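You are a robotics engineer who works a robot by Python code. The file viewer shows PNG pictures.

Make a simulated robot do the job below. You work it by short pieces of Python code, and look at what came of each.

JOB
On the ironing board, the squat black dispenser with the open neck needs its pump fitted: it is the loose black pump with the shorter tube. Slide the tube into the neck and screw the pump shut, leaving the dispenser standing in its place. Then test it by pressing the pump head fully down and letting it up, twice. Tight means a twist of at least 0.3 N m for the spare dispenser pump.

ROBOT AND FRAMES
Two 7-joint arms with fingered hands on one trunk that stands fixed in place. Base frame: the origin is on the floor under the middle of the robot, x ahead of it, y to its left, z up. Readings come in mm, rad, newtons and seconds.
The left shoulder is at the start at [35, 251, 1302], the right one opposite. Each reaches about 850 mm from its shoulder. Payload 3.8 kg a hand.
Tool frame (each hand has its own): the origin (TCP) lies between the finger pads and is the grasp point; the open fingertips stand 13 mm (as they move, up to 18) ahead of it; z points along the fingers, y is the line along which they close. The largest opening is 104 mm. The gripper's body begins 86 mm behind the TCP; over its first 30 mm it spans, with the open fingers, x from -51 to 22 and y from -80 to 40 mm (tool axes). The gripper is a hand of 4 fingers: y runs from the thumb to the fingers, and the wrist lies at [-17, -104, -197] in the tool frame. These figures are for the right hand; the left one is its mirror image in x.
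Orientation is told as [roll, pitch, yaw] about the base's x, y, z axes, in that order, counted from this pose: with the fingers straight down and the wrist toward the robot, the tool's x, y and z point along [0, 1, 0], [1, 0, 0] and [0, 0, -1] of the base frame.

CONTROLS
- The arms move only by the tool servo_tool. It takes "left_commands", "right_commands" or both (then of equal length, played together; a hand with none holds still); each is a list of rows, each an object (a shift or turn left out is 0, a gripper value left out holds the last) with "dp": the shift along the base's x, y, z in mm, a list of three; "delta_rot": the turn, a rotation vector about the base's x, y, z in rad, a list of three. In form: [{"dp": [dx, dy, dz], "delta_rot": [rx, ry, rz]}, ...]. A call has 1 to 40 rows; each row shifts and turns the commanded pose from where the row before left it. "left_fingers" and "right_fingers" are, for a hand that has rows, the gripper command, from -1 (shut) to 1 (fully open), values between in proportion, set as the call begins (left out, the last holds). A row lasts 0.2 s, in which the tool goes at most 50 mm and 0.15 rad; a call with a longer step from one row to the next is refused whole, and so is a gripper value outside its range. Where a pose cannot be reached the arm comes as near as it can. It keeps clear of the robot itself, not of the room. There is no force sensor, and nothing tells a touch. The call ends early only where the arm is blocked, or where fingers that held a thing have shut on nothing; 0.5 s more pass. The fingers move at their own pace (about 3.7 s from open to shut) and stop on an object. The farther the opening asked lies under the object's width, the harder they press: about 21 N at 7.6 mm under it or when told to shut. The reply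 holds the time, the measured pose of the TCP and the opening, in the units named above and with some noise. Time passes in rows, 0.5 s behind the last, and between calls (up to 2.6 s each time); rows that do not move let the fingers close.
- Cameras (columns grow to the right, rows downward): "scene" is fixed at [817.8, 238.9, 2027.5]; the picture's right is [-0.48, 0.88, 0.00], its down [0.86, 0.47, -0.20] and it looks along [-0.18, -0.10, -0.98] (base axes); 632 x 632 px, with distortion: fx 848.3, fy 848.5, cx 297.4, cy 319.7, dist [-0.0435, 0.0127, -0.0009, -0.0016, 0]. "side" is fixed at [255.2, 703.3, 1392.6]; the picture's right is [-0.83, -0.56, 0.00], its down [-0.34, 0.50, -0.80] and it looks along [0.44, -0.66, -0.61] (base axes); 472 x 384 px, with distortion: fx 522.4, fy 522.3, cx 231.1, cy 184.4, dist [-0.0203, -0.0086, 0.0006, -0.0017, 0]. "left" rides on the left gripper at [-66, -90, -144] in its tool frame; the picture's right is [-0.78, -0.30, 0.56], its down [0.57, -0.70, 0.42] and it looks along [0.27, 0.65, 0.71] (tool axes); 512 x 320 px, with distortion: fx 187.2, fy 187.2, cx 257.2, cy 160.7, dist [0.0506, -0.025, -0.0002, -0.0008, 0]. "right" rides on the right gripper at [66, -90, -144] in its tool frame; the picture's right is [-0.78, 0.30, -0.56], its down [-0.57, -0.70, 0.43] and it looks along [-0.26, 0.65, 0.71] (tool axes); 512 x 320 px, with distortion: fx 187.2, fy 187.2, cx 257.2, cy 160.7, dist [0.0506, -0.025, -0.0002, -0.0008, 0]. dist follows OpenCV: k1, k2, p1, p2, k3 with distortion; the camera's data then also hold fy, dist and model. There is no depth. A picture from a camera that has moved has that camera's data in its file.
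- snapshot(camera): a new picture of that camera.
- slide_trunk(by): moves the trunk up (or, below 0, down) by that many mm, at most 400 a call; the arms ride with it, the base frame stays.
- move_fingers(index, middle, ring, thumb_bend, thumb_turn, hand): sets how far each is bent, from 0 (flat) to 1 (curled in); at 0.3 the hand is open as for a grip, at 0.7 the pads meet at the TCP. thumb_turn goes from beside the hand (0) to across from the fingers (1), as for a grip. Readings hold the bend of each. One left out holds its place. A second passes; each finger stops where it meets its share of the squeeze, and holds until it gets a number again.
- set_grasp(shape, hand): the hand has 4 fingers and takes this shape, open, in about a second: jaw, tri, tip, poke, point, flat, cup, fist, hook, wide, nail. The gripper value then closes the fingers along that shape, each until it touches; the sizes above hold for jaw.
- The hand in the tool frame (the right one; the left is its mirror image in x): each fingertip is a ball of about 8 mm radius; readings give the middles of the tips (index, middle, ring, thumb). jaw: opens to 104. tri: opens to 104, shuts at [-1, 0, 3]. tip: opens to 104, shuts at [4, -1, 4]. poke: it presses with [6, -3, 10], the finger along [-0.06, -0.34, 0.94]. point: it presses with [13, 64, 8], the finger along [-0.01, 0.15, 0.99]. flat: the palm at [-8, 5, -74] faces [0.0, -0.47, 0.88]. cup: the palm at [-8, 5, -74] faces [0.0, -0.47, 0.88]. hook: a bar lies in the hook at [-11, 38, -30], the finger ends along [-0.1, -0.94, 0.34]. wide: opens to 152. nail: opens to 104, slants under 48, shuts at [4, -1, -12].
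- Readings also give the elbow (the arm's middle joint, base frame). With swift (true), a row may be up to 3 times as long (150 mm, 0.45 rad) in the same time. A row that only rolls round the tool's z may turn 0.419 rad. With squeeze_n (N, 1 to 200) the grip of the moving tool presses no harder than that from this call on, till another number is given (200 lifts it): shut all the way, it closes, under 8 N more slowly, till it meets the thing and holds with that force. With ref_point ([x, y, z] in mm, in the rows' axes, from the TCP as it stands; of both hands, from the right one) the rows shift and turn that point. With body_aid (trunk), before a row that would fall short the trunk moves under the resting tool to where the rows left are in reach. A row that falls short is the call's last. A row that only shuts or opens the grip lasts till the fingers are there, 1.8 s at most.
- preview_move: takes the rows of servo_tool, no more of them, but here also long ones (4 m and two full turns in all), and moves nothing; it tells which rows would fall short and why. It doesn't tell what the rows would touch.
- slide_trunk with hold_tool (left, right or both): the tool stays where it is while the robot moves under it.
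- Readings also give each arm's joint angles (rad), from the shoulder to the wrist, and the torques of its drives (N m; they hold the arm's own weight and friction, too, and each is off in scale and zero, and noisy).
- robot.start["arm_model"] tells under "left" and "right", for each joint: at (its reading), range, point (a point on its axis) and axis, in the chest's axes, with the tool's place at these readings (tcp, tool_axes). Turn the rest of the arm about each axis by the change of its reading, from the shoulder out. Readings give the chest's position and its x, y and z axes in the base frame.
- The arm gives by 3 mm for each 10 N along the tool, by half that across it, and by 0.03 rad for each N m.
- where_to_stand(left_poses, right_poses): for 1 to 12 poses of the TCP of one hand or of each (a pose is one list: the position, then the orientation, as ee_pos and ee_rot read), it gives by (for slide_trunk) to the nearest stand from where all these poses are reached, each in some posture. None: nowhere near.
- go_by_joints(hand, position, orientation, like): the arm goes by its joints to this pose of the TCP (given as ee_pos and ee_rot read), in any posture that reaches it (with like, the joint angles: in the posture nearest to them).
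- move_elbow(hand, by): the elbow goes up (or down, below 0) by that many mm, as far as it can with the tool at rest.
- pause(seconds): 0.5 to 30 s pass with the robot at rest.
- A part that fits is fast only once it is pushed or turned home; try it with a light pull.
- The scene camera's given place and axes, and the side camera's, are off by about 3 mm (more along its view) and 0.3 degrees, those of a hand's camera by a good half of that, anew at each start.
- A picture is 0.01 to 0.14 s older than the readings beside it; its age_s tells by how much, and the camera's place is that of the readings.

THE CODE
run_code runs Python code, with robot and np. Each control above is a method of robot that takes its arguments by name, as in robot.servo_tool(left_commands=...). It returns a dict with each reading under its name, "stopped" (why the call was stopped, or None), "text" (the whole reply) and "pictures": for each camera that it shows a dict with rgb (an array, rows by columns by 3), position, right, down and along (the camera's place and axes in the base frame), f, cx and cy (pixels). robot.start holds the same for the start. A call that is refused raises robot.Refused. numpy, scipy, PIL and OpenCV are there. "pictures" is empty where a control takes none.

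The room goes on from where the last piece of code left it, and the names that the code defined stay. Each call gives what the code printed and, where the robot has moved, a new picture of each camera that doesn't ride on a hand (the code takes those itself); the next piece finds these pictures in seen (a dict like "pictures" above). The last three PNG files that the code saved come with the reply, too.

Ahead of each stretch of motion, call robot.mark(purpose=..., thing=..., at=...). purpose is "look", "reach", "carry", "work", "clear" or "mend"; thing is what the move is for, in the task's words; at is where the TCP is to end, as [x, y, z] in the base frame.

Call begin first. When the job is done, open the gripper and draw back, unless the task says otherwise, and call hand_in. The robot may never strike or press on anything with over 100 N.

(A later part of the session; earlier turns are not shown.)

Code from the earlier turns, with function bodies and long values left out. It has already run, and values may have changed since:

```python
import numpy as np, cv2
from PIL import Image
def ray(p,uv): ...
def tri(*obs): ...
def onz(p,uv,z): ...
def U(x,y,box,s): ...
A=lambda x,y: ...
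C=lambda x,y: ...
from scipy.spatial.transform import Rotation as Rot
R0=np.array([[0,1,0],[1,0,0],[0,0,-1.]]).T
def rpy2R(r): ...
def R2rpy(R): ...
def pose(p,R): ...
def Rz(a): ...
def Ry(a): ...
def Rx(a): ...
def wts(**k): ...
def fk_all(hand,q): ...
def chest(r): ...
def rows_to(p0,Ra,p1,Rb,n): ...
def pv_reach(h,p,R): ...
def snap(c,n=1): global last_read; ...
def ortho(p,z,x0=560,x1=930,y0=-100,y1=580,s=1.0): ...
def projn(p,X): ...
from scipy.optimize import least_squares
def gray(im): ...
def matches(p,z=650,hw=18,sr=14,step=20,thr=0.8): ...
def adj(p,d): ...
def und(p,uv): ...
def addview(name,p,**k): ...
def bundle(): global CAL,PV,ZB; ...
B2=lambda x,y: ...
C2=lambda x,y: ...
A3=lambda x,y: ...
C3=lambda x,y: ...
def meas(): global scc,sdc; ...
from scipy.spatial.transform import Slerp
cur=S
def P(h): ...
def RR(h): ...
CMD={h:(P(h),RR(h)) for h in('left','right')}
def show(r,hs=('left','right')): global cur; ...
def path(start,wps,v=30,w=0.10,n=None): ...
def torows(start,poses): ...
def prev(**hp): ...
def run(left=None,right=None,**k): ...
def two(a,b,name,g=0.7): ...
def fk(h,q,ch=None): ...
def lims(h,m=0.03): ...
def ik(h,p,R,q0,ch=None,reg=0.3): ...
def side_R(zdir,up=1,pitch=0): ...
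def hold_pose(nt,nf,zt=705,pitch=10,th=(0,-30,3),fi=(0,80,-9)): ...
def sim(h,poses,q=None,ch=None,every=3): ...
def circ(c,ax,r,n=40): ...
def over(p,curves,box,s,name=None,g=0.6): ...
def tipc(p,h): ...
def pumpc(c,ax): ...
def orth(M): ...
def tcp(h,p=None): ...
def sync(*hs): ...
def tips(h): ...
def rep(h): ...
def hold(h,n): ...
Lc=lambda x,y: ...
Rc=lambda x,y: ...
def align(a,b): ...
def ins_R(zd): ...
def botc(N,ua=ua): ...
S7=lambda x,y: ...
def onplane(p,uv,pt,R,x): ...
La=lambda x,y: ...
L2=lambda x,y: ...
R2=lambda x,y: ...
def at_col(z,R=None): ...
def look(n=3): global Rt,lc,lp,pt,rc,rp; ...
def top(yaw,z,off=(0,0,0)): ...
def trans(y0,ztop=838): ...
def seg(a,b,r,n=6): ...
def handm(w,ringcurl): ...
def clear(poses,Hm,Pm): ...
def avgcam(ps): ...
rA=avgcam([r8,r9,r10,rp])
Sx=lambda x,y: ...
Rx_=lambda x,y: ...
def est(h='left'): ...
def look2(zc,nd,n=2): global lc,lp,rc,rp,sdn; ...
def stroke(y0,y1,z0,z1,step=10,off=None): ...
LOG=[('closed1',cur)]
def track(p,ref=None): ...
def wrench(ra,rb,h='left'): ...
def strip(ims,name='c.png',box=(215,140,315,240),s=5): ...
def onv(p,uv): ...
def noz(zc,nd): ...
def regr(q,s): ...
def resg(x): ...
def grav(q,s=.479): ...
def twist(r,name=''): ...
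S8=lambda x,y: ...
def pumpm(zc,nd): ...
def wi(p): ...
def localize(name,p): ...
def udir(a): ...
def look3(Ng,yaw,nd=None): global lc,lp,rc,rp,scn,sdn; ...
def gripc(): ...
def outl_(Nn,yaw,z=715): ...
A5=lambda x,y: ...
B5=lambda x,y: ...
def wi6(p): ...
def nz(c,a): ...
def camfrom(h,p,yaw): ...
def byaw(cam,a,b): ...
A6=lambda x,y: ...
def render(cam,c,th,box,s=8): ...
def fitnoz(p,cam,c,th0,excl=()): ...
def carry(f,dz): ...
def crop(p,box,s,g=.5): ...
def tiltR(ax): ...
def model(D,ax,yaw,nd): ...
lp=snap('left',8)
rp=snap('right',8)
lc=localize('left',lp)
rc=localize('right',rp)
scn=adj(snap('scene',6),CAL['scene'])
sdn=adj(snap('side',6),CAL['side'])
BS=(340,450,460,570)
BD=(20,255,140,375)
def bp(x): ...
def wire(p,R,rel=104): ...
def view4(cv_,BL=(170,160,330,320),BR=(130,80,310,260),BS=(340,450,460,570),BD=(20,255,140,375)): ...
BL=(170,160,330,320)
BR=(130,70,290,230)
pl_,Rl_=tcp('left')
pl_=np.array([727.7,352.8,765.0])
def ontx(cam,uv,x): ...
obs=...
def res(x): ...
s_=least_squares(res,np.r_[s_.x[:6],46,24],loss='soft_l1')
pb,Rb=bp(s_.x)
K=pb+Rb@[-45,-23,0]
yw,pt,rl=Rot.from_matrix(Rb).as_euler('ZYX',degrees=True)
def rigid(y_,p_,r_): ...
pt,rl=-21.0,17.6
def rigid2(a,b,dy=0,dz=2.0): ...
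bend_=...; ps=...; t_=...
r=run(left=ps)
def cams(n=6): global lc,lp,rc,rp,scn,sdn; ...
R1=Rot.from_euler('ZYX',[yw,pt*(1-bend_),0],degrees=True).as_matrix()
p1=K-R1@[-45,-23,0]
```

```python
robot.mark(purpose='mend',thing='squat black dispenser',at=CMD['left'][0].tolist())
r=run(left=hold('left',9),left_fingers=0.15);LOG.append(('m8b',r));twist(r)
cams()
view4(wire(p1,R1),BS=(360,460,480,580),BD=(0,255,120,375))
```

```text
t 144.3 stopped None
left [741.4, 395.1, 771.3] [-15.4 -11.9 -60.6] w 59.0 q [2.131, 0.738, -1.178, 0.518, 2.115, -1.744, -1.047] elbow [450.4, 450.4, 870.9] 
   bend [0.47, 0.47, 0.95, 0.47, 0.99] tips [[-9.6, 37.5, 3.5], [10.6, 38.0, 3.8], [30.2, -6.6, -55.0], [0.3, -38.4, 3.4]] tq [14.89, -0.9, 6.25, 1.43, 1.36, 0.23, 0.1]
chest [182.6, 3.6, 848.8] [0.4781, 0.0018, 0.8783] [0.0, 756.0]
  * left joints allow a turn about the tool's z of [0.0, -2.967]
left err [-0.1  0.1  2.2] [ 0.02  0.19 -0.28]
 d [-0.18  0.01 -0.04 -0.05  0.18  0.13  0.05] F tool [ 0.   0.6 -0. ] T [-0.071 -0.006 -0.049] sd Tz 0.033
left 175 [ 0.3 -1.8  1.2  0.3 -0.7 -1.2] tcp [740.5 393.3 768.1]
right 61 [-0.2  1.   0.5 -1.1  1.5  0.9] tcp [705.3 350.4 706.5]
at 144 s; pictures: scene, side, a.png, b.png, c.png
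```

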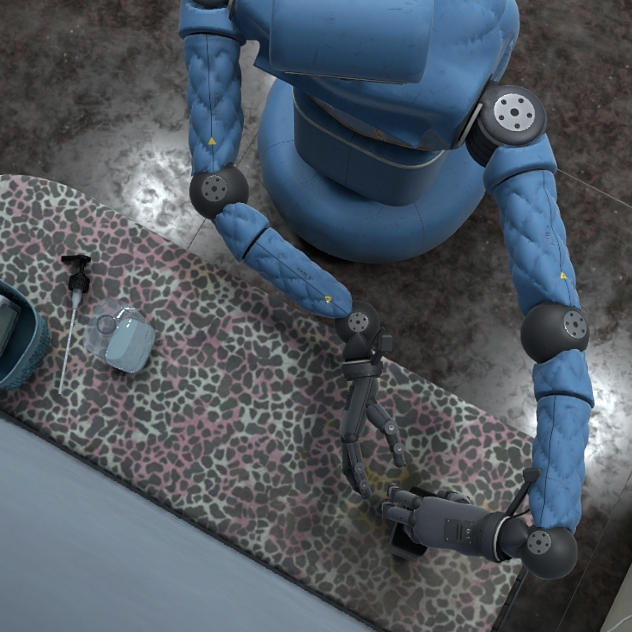

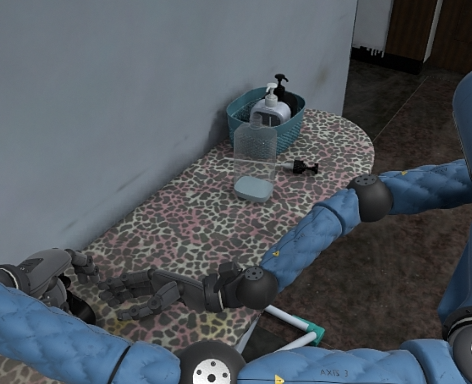

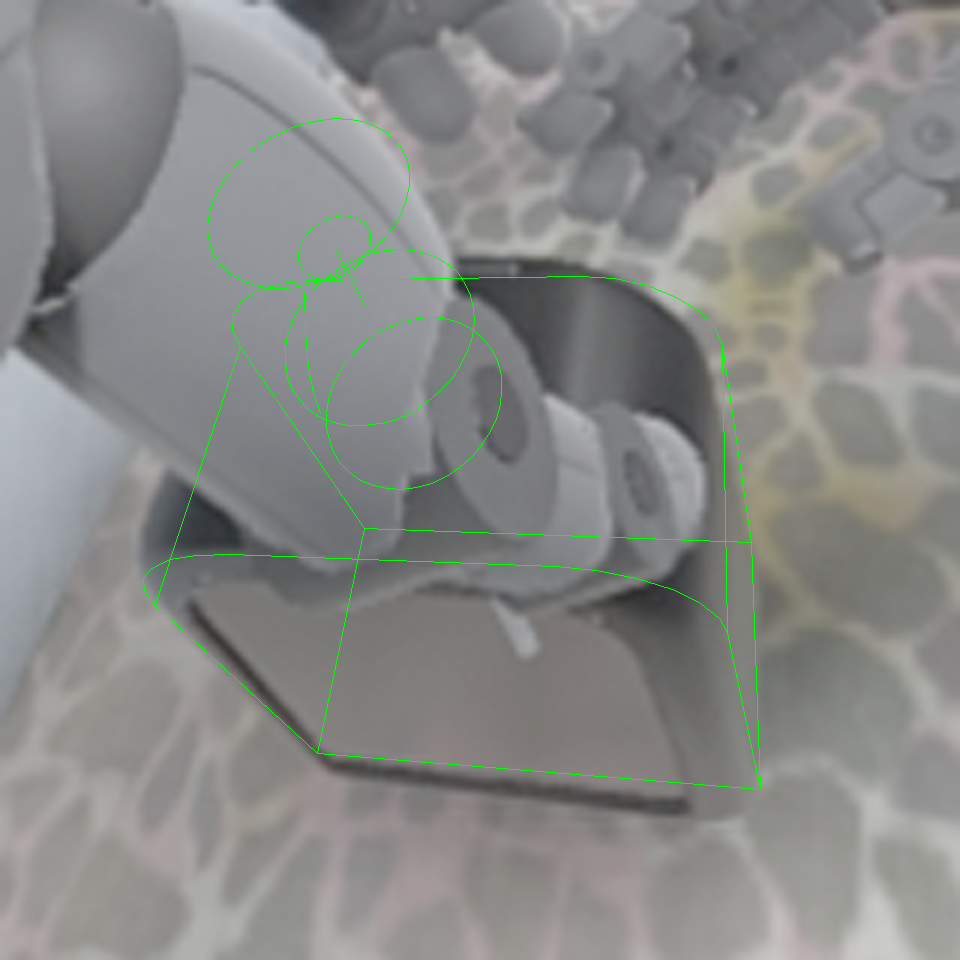

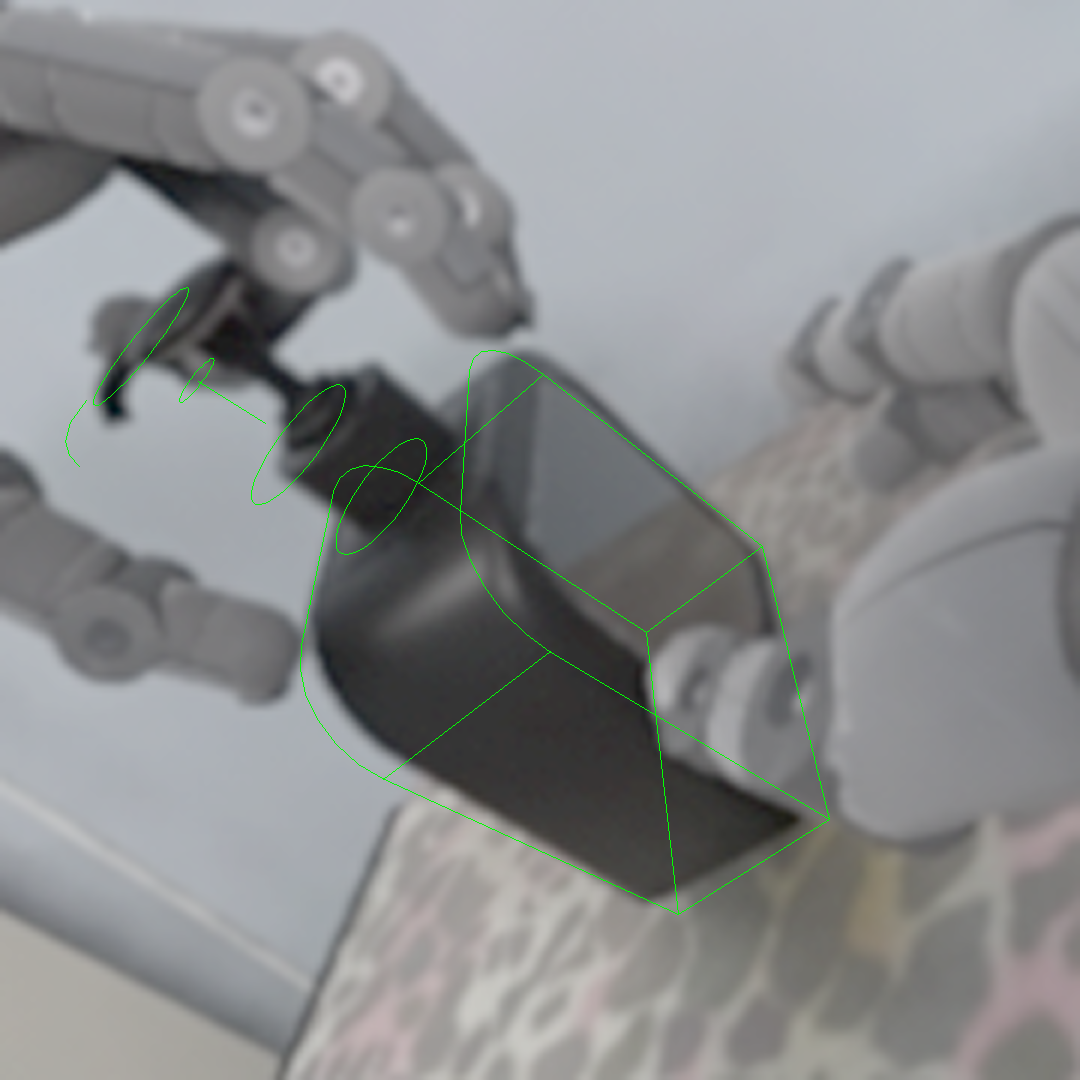

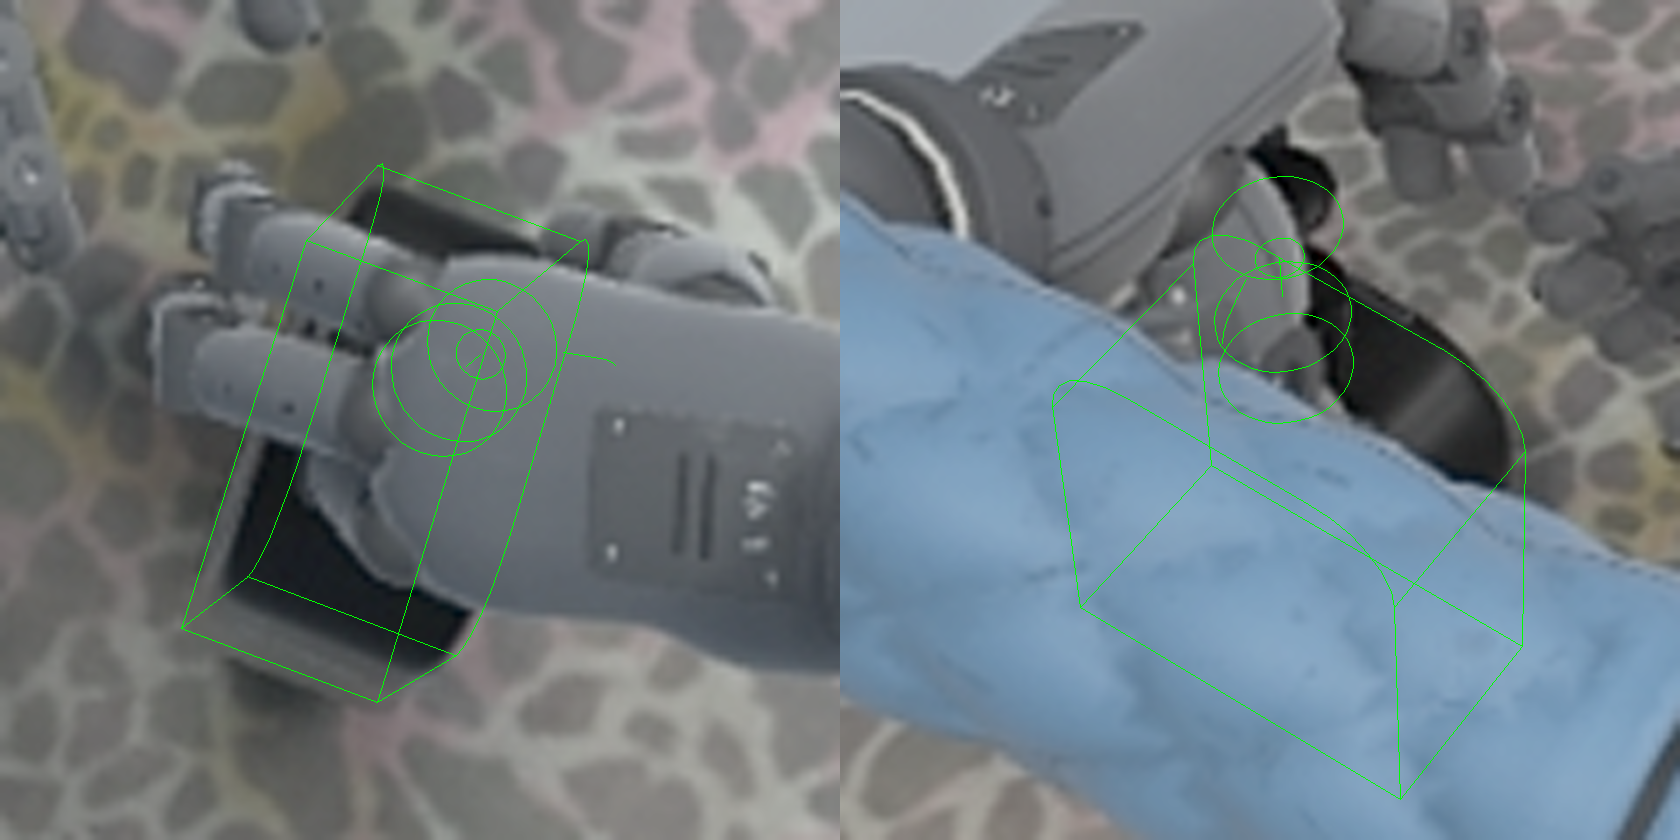

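```python
BL=(170,160,330,320);BR=(130,80,310,260);BS=(360,460,480,580);BD=(0,255,120,375)
obs=[(rc,U(652,908,BR,6),(-1,1,0)),(rc,U(803,820,BR,6),(-1,-1,0)),(rc,U(188,318,BR,6),(0,0,161.3)),(rc,U(243,357,BR,6),(0,0,150.5)),(rc,U(300,397,BR,6),(0,0,136.3)),
(lc,U(752,822,BL,6),(-1,1,0)),(lc,U(312,765,BL,6),(1,1,0)),(sdn,U(1272-840,198,BD,7),(0,0,161.3)),(scn,U(200,622,BS,7),(1,-1,0)),(scn,U(398,703,BS,7),(1,1,0)),(scn,U(376,178,BS,7),(-1,-1,88))]
s_=least_squares(res,np.r_[p1,Rot.from_matrix(R1).as_rotvec(),46,23.4],loss='soft_l1');pb,Rb=bp(s_.x);print(pb.round(1),s_.x[6:],res(s_.x).round(1))
yw,pt,rl=Rot.from_matrix(Rb).as_euler('ZYX',degrees=True);print(yw,pt,rl)
K=pb+Rb@[-45,-23,0];print('corners',K.round(1),(pb+Rb@[-45,23,0]).round(1))
pl_,Rl_=CMD['left']
for n_,X in [('disc',(0,0,161.3)),('collar',(0,0,119.3)),('nozzle',26.5*udir(104)+[0,0,155.6])]: print(n_,(Rl_.T@(pb+Rb@np.array(X)-pl_)).round(1))
pf=K+Rz(yw)@[45,23,0];print('final',pf.round(1))
view4(wire(pb,Rb),BS=BS,BD=BD)
```

```text
[783.4 422.7 647.7] [45.24645558 22.68735344] [ 0.5  1.1  1.   2.4 -0.3 -0.9 -1.1 -1.  -0.3  0.3 -0.6  0.2  1.   0.9
  0.6  0.  -0.6  1.  -1.7  0.5 -0.1  0.6 -1.3 -0.9]
6.36920346538519 -9.240055467143216 4.577346107575768
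corners [742.1 395.  638.7] [736.4 440.5 642.3]
disc [ 10.8   6.1 -41.1]
collar [28.7 -2.9 -4.2]
nozzle [ 15.4 -20.5 -43.4]
final [784.3 422.8 638.7]
at 144 s; pictures: a.png, b.png, c.png
```

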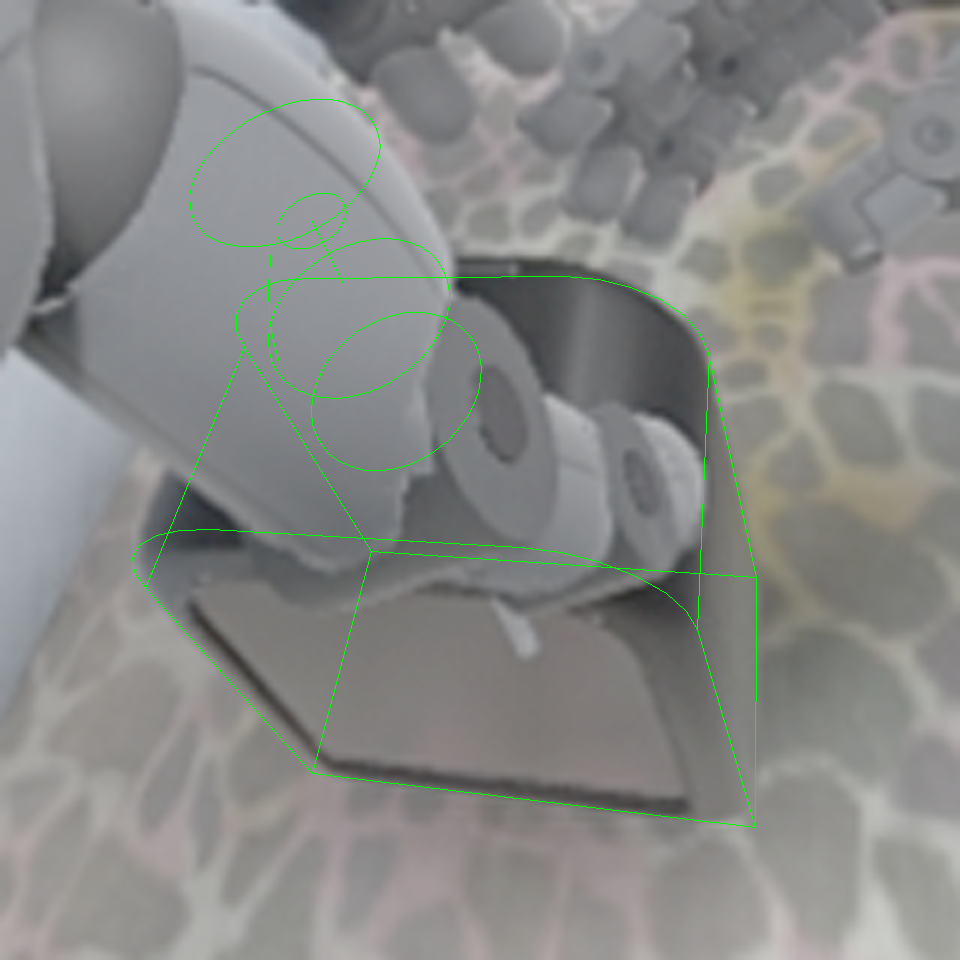

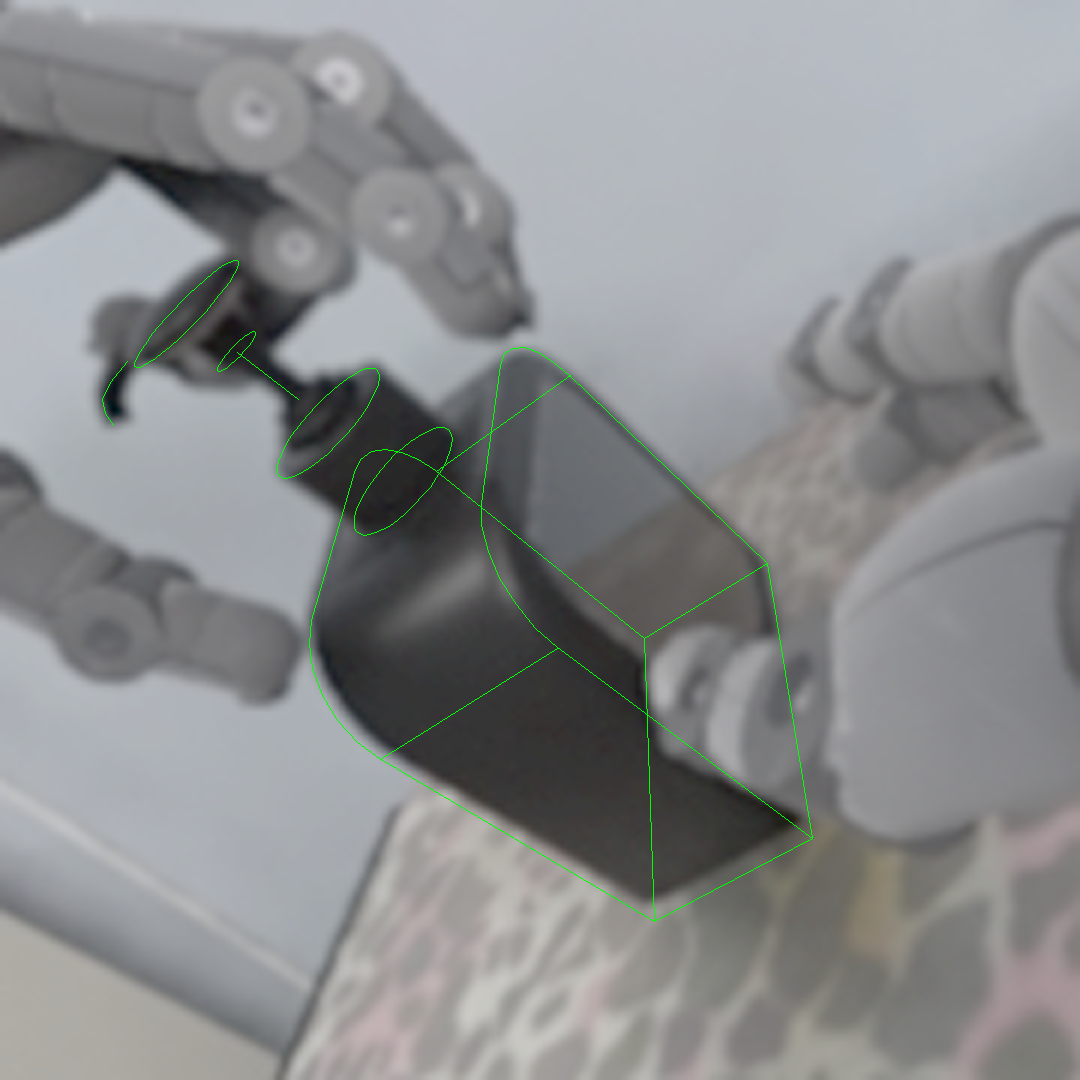

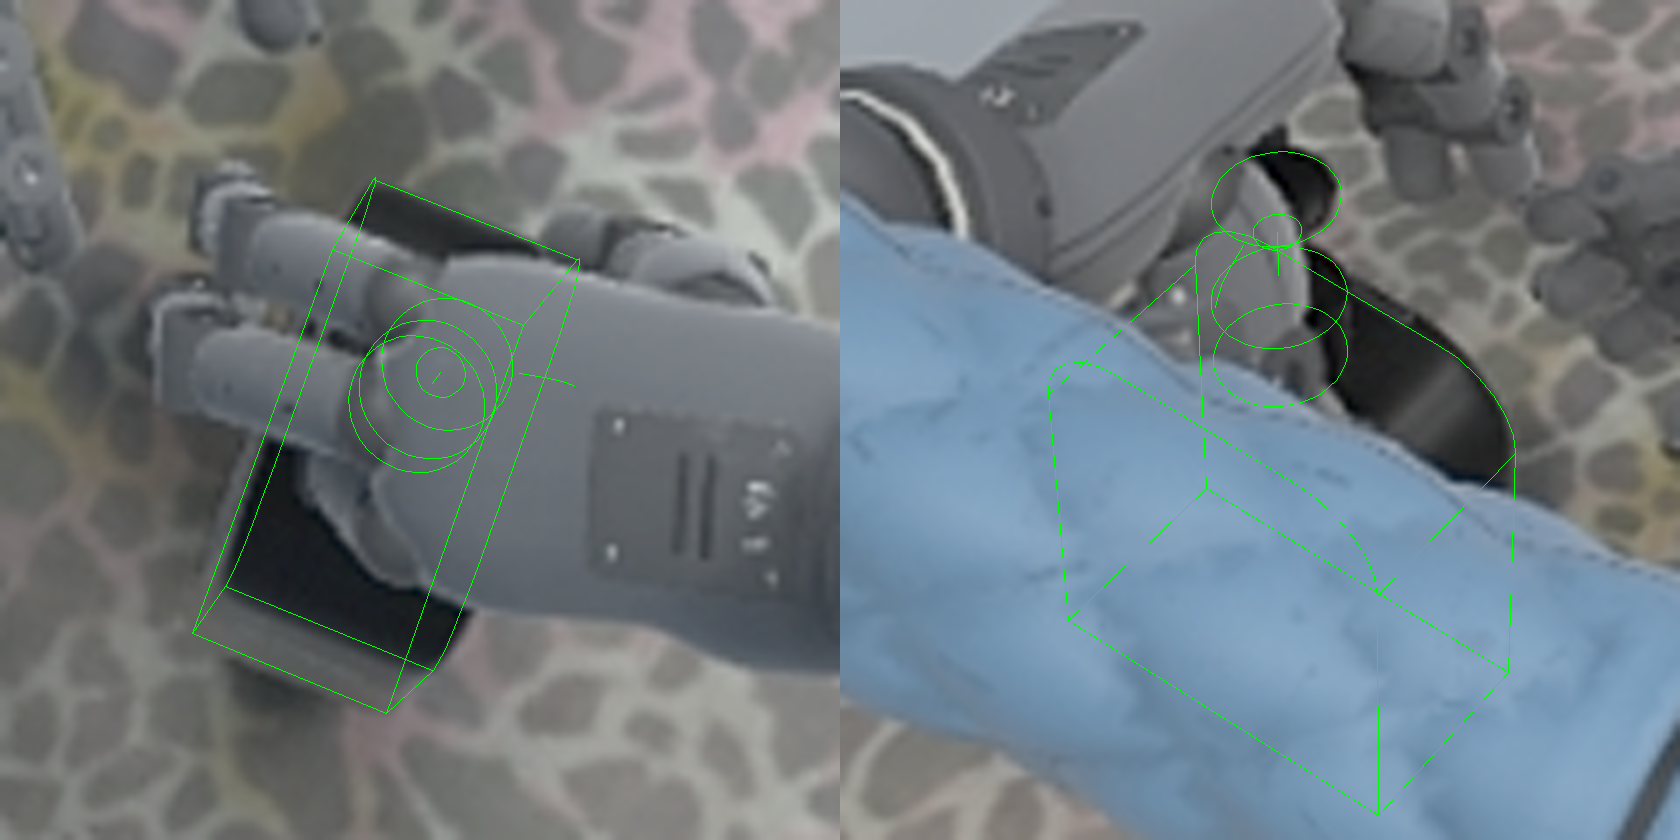

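```python
N=np.array([784.5,422.5,766.]);OFF=np.array([1.5,0,0])
Rf=Rz(-38)@R0;sl=Slerp([0,1],Rot.from_matrix([CMD['left'][1],Rf]))
wps=[]
for a in (.25,.5,.75,1):
    Ra=Rot.from_euler('ZYX',[yw,pt*(1-a),rl*max(0,1-1.6*a)],degrees=True).as_matrix();Dp=K+Ra@[45,23,161.3]+[0,0,1.7*a]
    Rh=sl(a*.88).as_matrix();wps.append((Dp-Rh@[10.8-2*a,6.1,-41.1+1.0*a],Rh))
wps.append(top(-38,766,OFF))
ps=path(CMD['left'],wps,v=5,w=.045);print(len(ps),[w_[0].round() for w_ in wps]);t_=prev(left=ps);print(t_)
tp=np.array(cur['left_fingertips'])[[0,1,3]]
print([(tp@R_.T+p_)[:,2].round() for p_,R_ in wps])
assert t_.startswith('every')
robot.mark(purpose='mend',thing='squat black dispenser',at=ps[-1][0].tolist())
r=run(left=ps);LOG.append(('m8c',r));twist(r)
cams()
view4(wire(np.r_[N[:2],640.4],Rz(yw)),BL=(200,130,380,310),BS=BS,BD=BD)
```

```text
15 [array([750., 403., 767.]), array([758., 410., 765.]), array([766., 416., 763.]), array([774., 419., 762.]), array([784., 421., 766.])]
every row is in reach
left fingertips at the last pose, as now bent (base frame): [[807.0, 390.0, 763.0], [820.0, 406.0, 763.0], [796.0, 449.0, 822.0], [752.0, 445.0, 764.0]]
[array([772., 767., 758.]), array([767., 764., 758.]), array([763., 761., 758.]), array([759., 758., 758.]), array([762., 762., 763.])]
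t 148.3 stopped None
left [782.3, 420.8, 766.8] [ -0.2  -0.1 -38.2] w 59.4 q [2.204, 0.883, -1.351, 0.939, 1.813, -1.349, -0.604] elbow [418.4, 479.8, 882.1] 
   bend [0.47, 0.47, 0.95, 0.47, 0.99] tips [[-9.6, 37.5, 3.5], [10.6, 38.0, 3.8], [30.0, -5.9, -53.9], [0.3, -38.4, 3.4]] tq [14.65, -2.1, 8.93, 0.87, 0.69, 0.41, 0.03]
chest [182.7, 3.6, 848.6] [0.4783, 0.0019, 0.8782] [0.0, 756.0]
  * left joints allow a turn about the tool's z of [0.349, -2.443]
left err [-1.3 -0.5  0.8] [-0.22  0.1  -0.16]
 d [ 0.26 -0.45  0.43  0.31  0.07 -0.12 -0.03] F tool [-0.6 -0.1 -0.6] T [0.05  0.01  0.058] sd Tz 0.034
left 151 [ 0.8 -0.4  0.1  2.6 -0.7  1. ] tcp [782.3 420.8 764.6]
right 55 [-0.2  1.   0.5 -1.1  1.6  1. ] tcp [705.3 350.5 706.5]
at 148 s; pictures: scene, side, a.png, b.png, c.png
```

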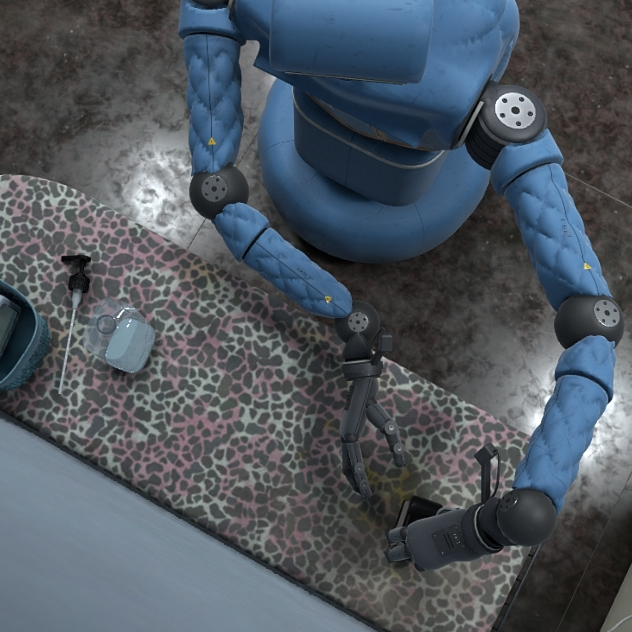

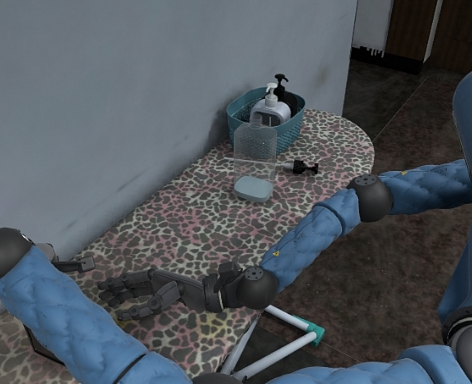

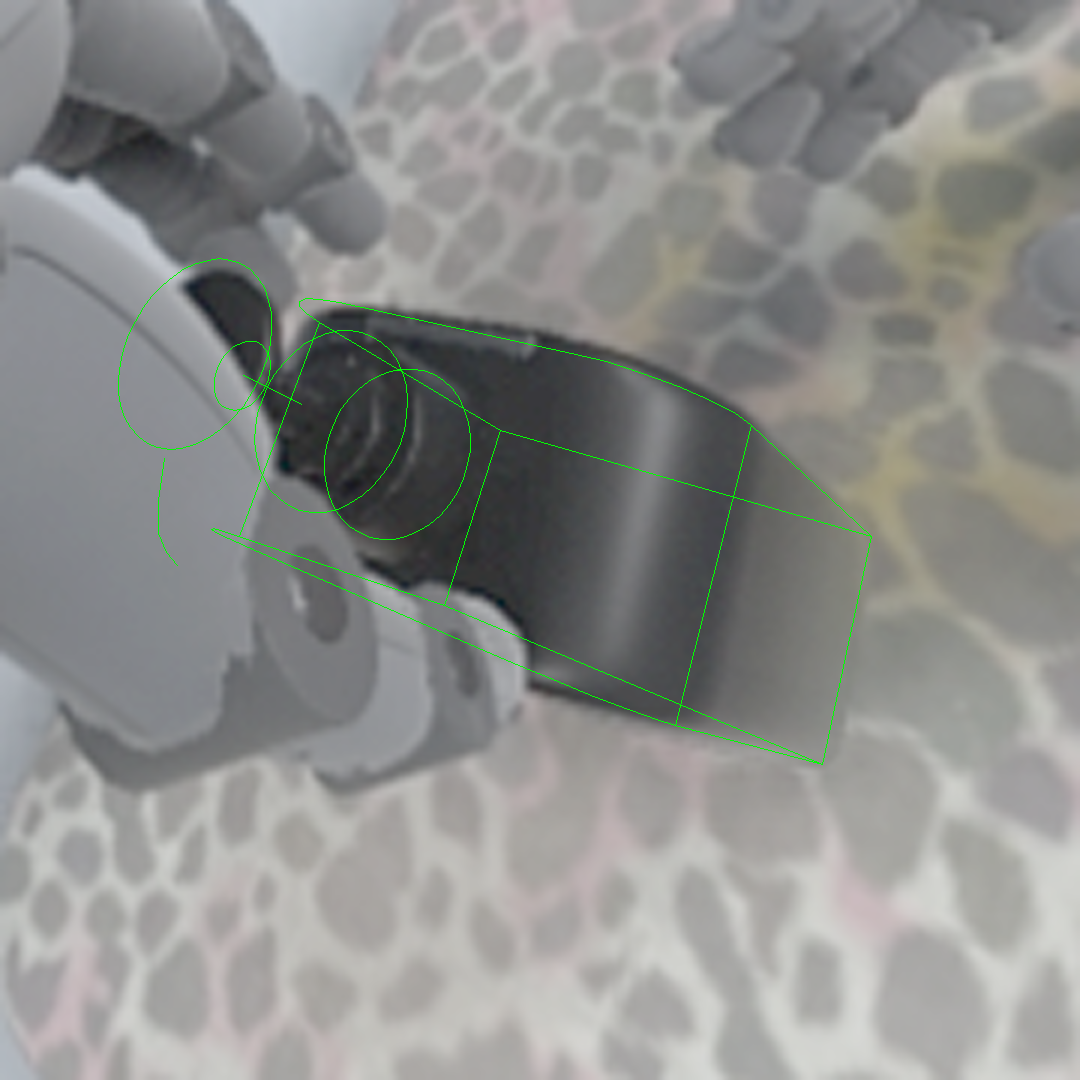

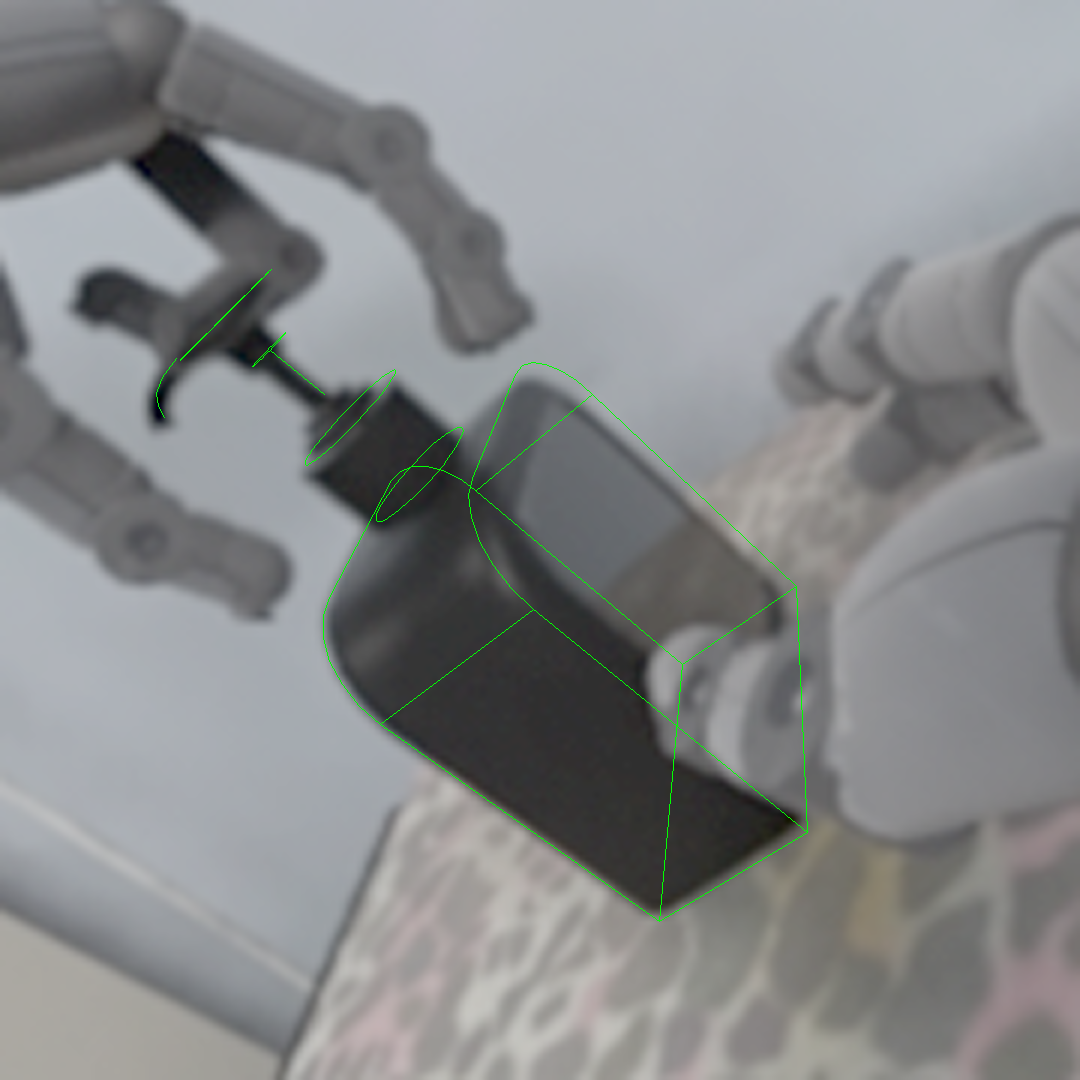

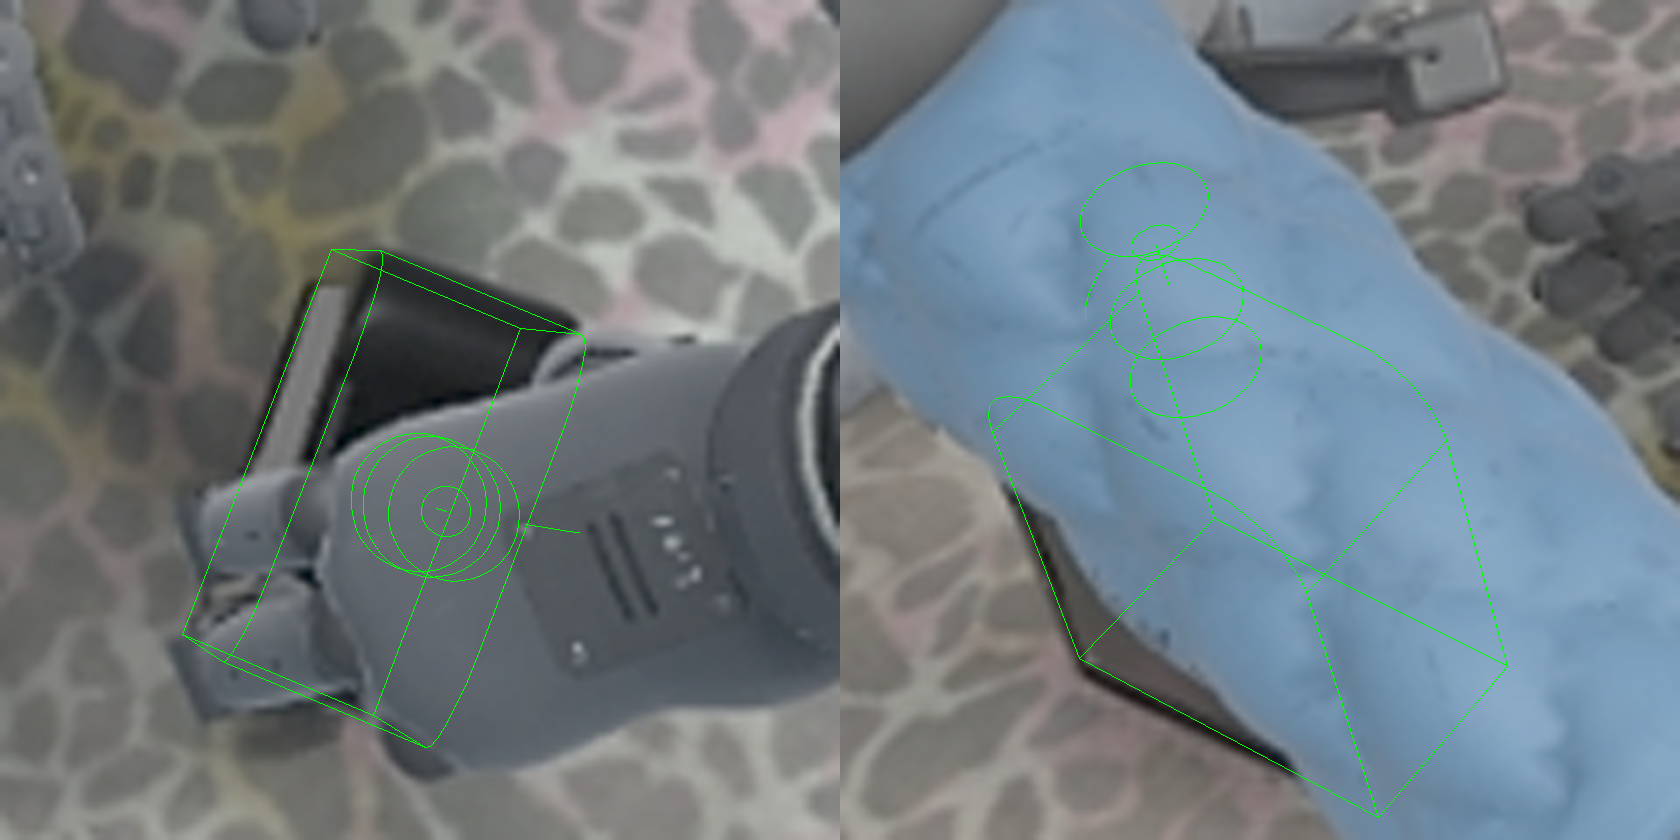

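```python
print(rA.keys())
names=['rA','rp0','RCAM','rpo','rpre','r5b','r5c','r6pre','r6a','r6b','rm2','rm3']
T=[]
for n_ in names:
    im=crop(globals()[n_],(135,85,275,225),3.4);cv2.putText(im,n_,(5,460),0,.8,(255,0,0),2);T.append(im)
Image.fromarray(np.vstack([np.hstack(T[:4]),np.hstack(T[4:8]),np.hstack(T[8:])])).save('a.png')
T=[]
for n_ in ['lcb','la','lb']:
    im=crop(globals()[n_],(190,110,370,290),3.4,.4);p_,R_=tcp('left',globals()[n_]);cv2.putText(im,n_+str(np.degrees(np.arctan2(R_[1,1],R_[0,1])).round()),(5,590),0,.8,(255,0,0),2);T.append(im)
Image.fromarray(np.hstack(T)).save('b.png')
```

```text
dict_keys(['position', 'right', 'down', 'along', 'f', 'cx', 'cy', 'fy', 'dist', 'model', 'age_s', 'rgb'])
at 148 s; pictures: a.png, b.png
```

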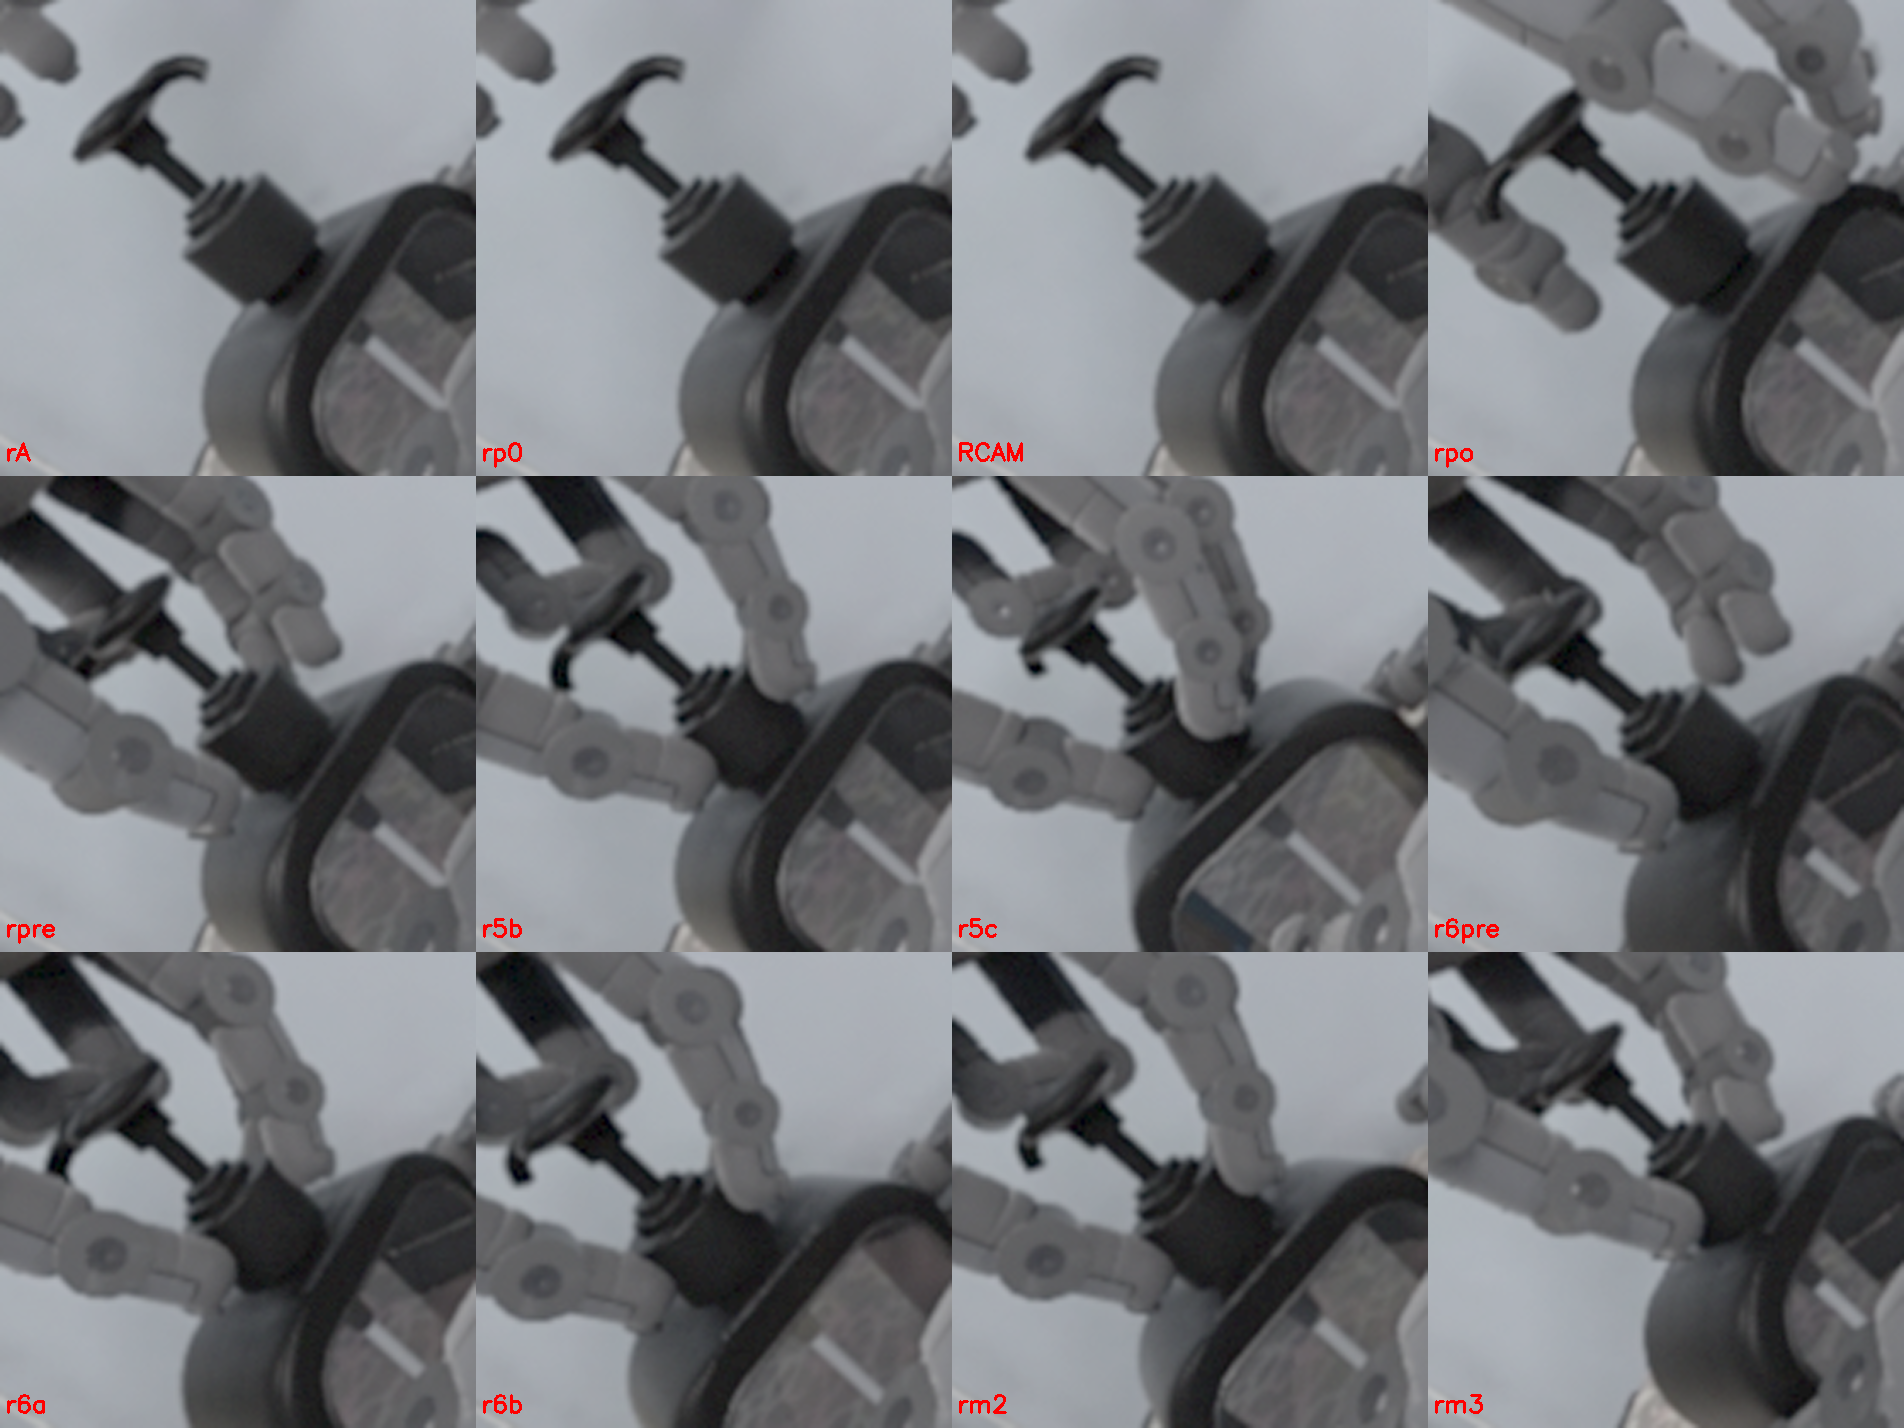

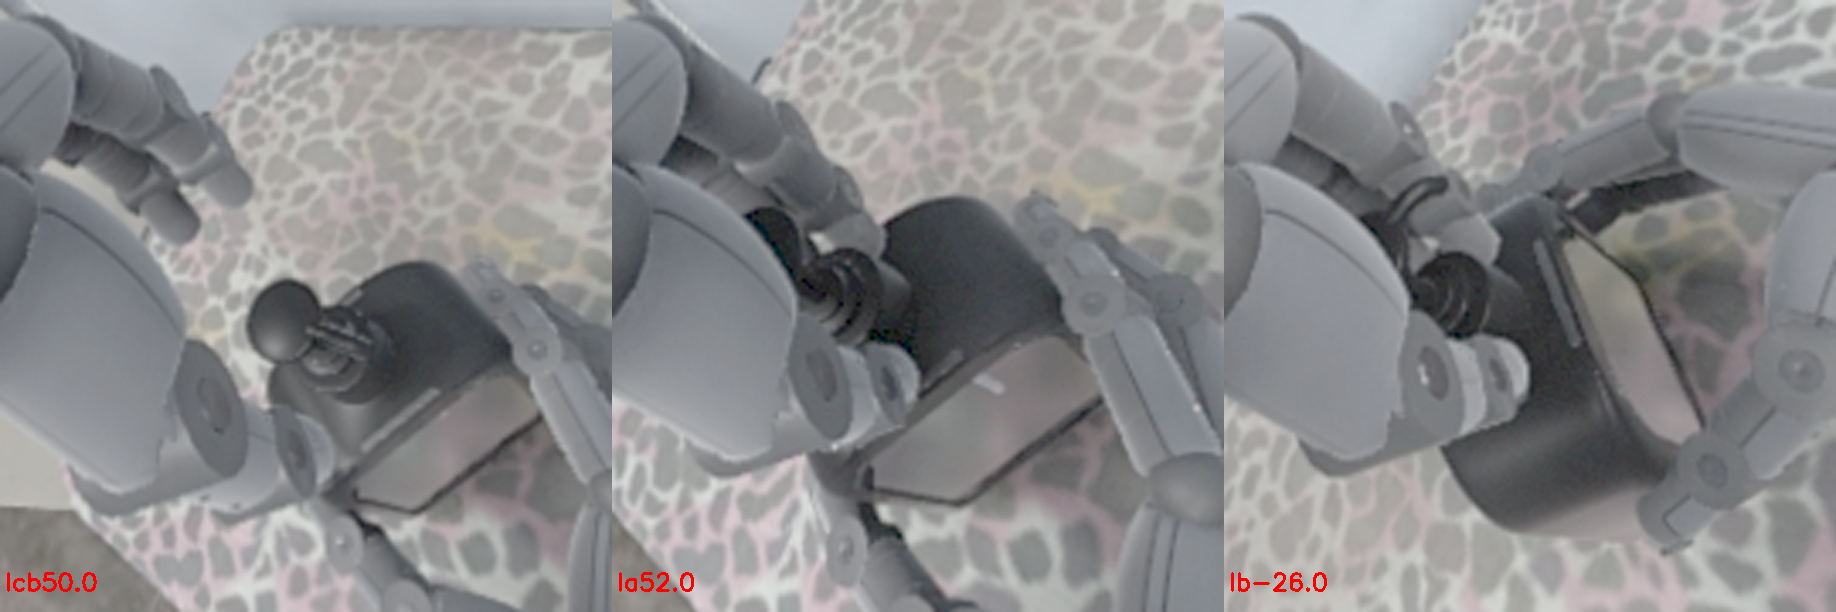

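```python
c0=np.r_[N[:2],769.5]
Cn,e=tri((lc,projn(lc,[c0])[0]+np.array([8,11])/6),(rc,projn(rc,[c0])[0]+np.array([-2,9])/6));print(Cn,e)
print('scene corners',onz(scn,U(386,246,BS,7),728),onz(scn,U(582,322,BS,7),728))
pl_,Rl_=tcp('left');print(pl_.round(1),CMD['left'][0].round(1))
sync('right');pr0,Rr0=CMD['right'];print(pr0.round(1))
P0=np.array([718,351.5])
for dy in (0,-3,-6):
    Rr=Rz(dy)@Rr0;yv=Rr[:2,1]/np.linalg.norm(Rr[:2,1]);zv=np.array([-yv[1],yv[0]])
    g=np.r_[P0-2.5*yv-14*zv,706.5];print(dy,g.round(1),prev(right=path(CMD['right'],[(g,Rr)],n=4))[:160])
view4(wire(np.r_[Cn[:2],640.4],Rz(7.5)),BL=(200,130,380,310),BS=BS,BD=BD)
```

```text
[782.9 423.5 768.6] [0.0, 0.0]
scene corners [739.6 394.7 728. ] [733.5 439.  728. ]
[782.4 421.9 764.8] [783.6 421.3 766. ]
[705.6 349.7 707.4]
0 [711.6 338.8 706.5] every row is in reach
right fingertips at the last pose, as now bent (base frame): [[779.0, 321.0, 719.0], [778.0, 322.0, 695.0], [772.0, 314.0, 672.0], [712.0,
-3 [710.9 339.2 706.5] every row is in reach
right fingertips at the last pose, as now bent (base frame): [[777.0, 317.0, 719.0], [776.0, 319.0, 695.0], [770.0, 311.0, 672.0], [712.0,
-6 [710.3 339.6 706.5] every row is in reach
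right fingertips at the last pose, as now bent (base frame): [[775.0, 314.0, 719.0], [774.0, 316.0, 695.0], [768.0, 309.0, 672.0], [711.0,
at 148 s; pictures: scene, side, a.png, b.png, c.png
```

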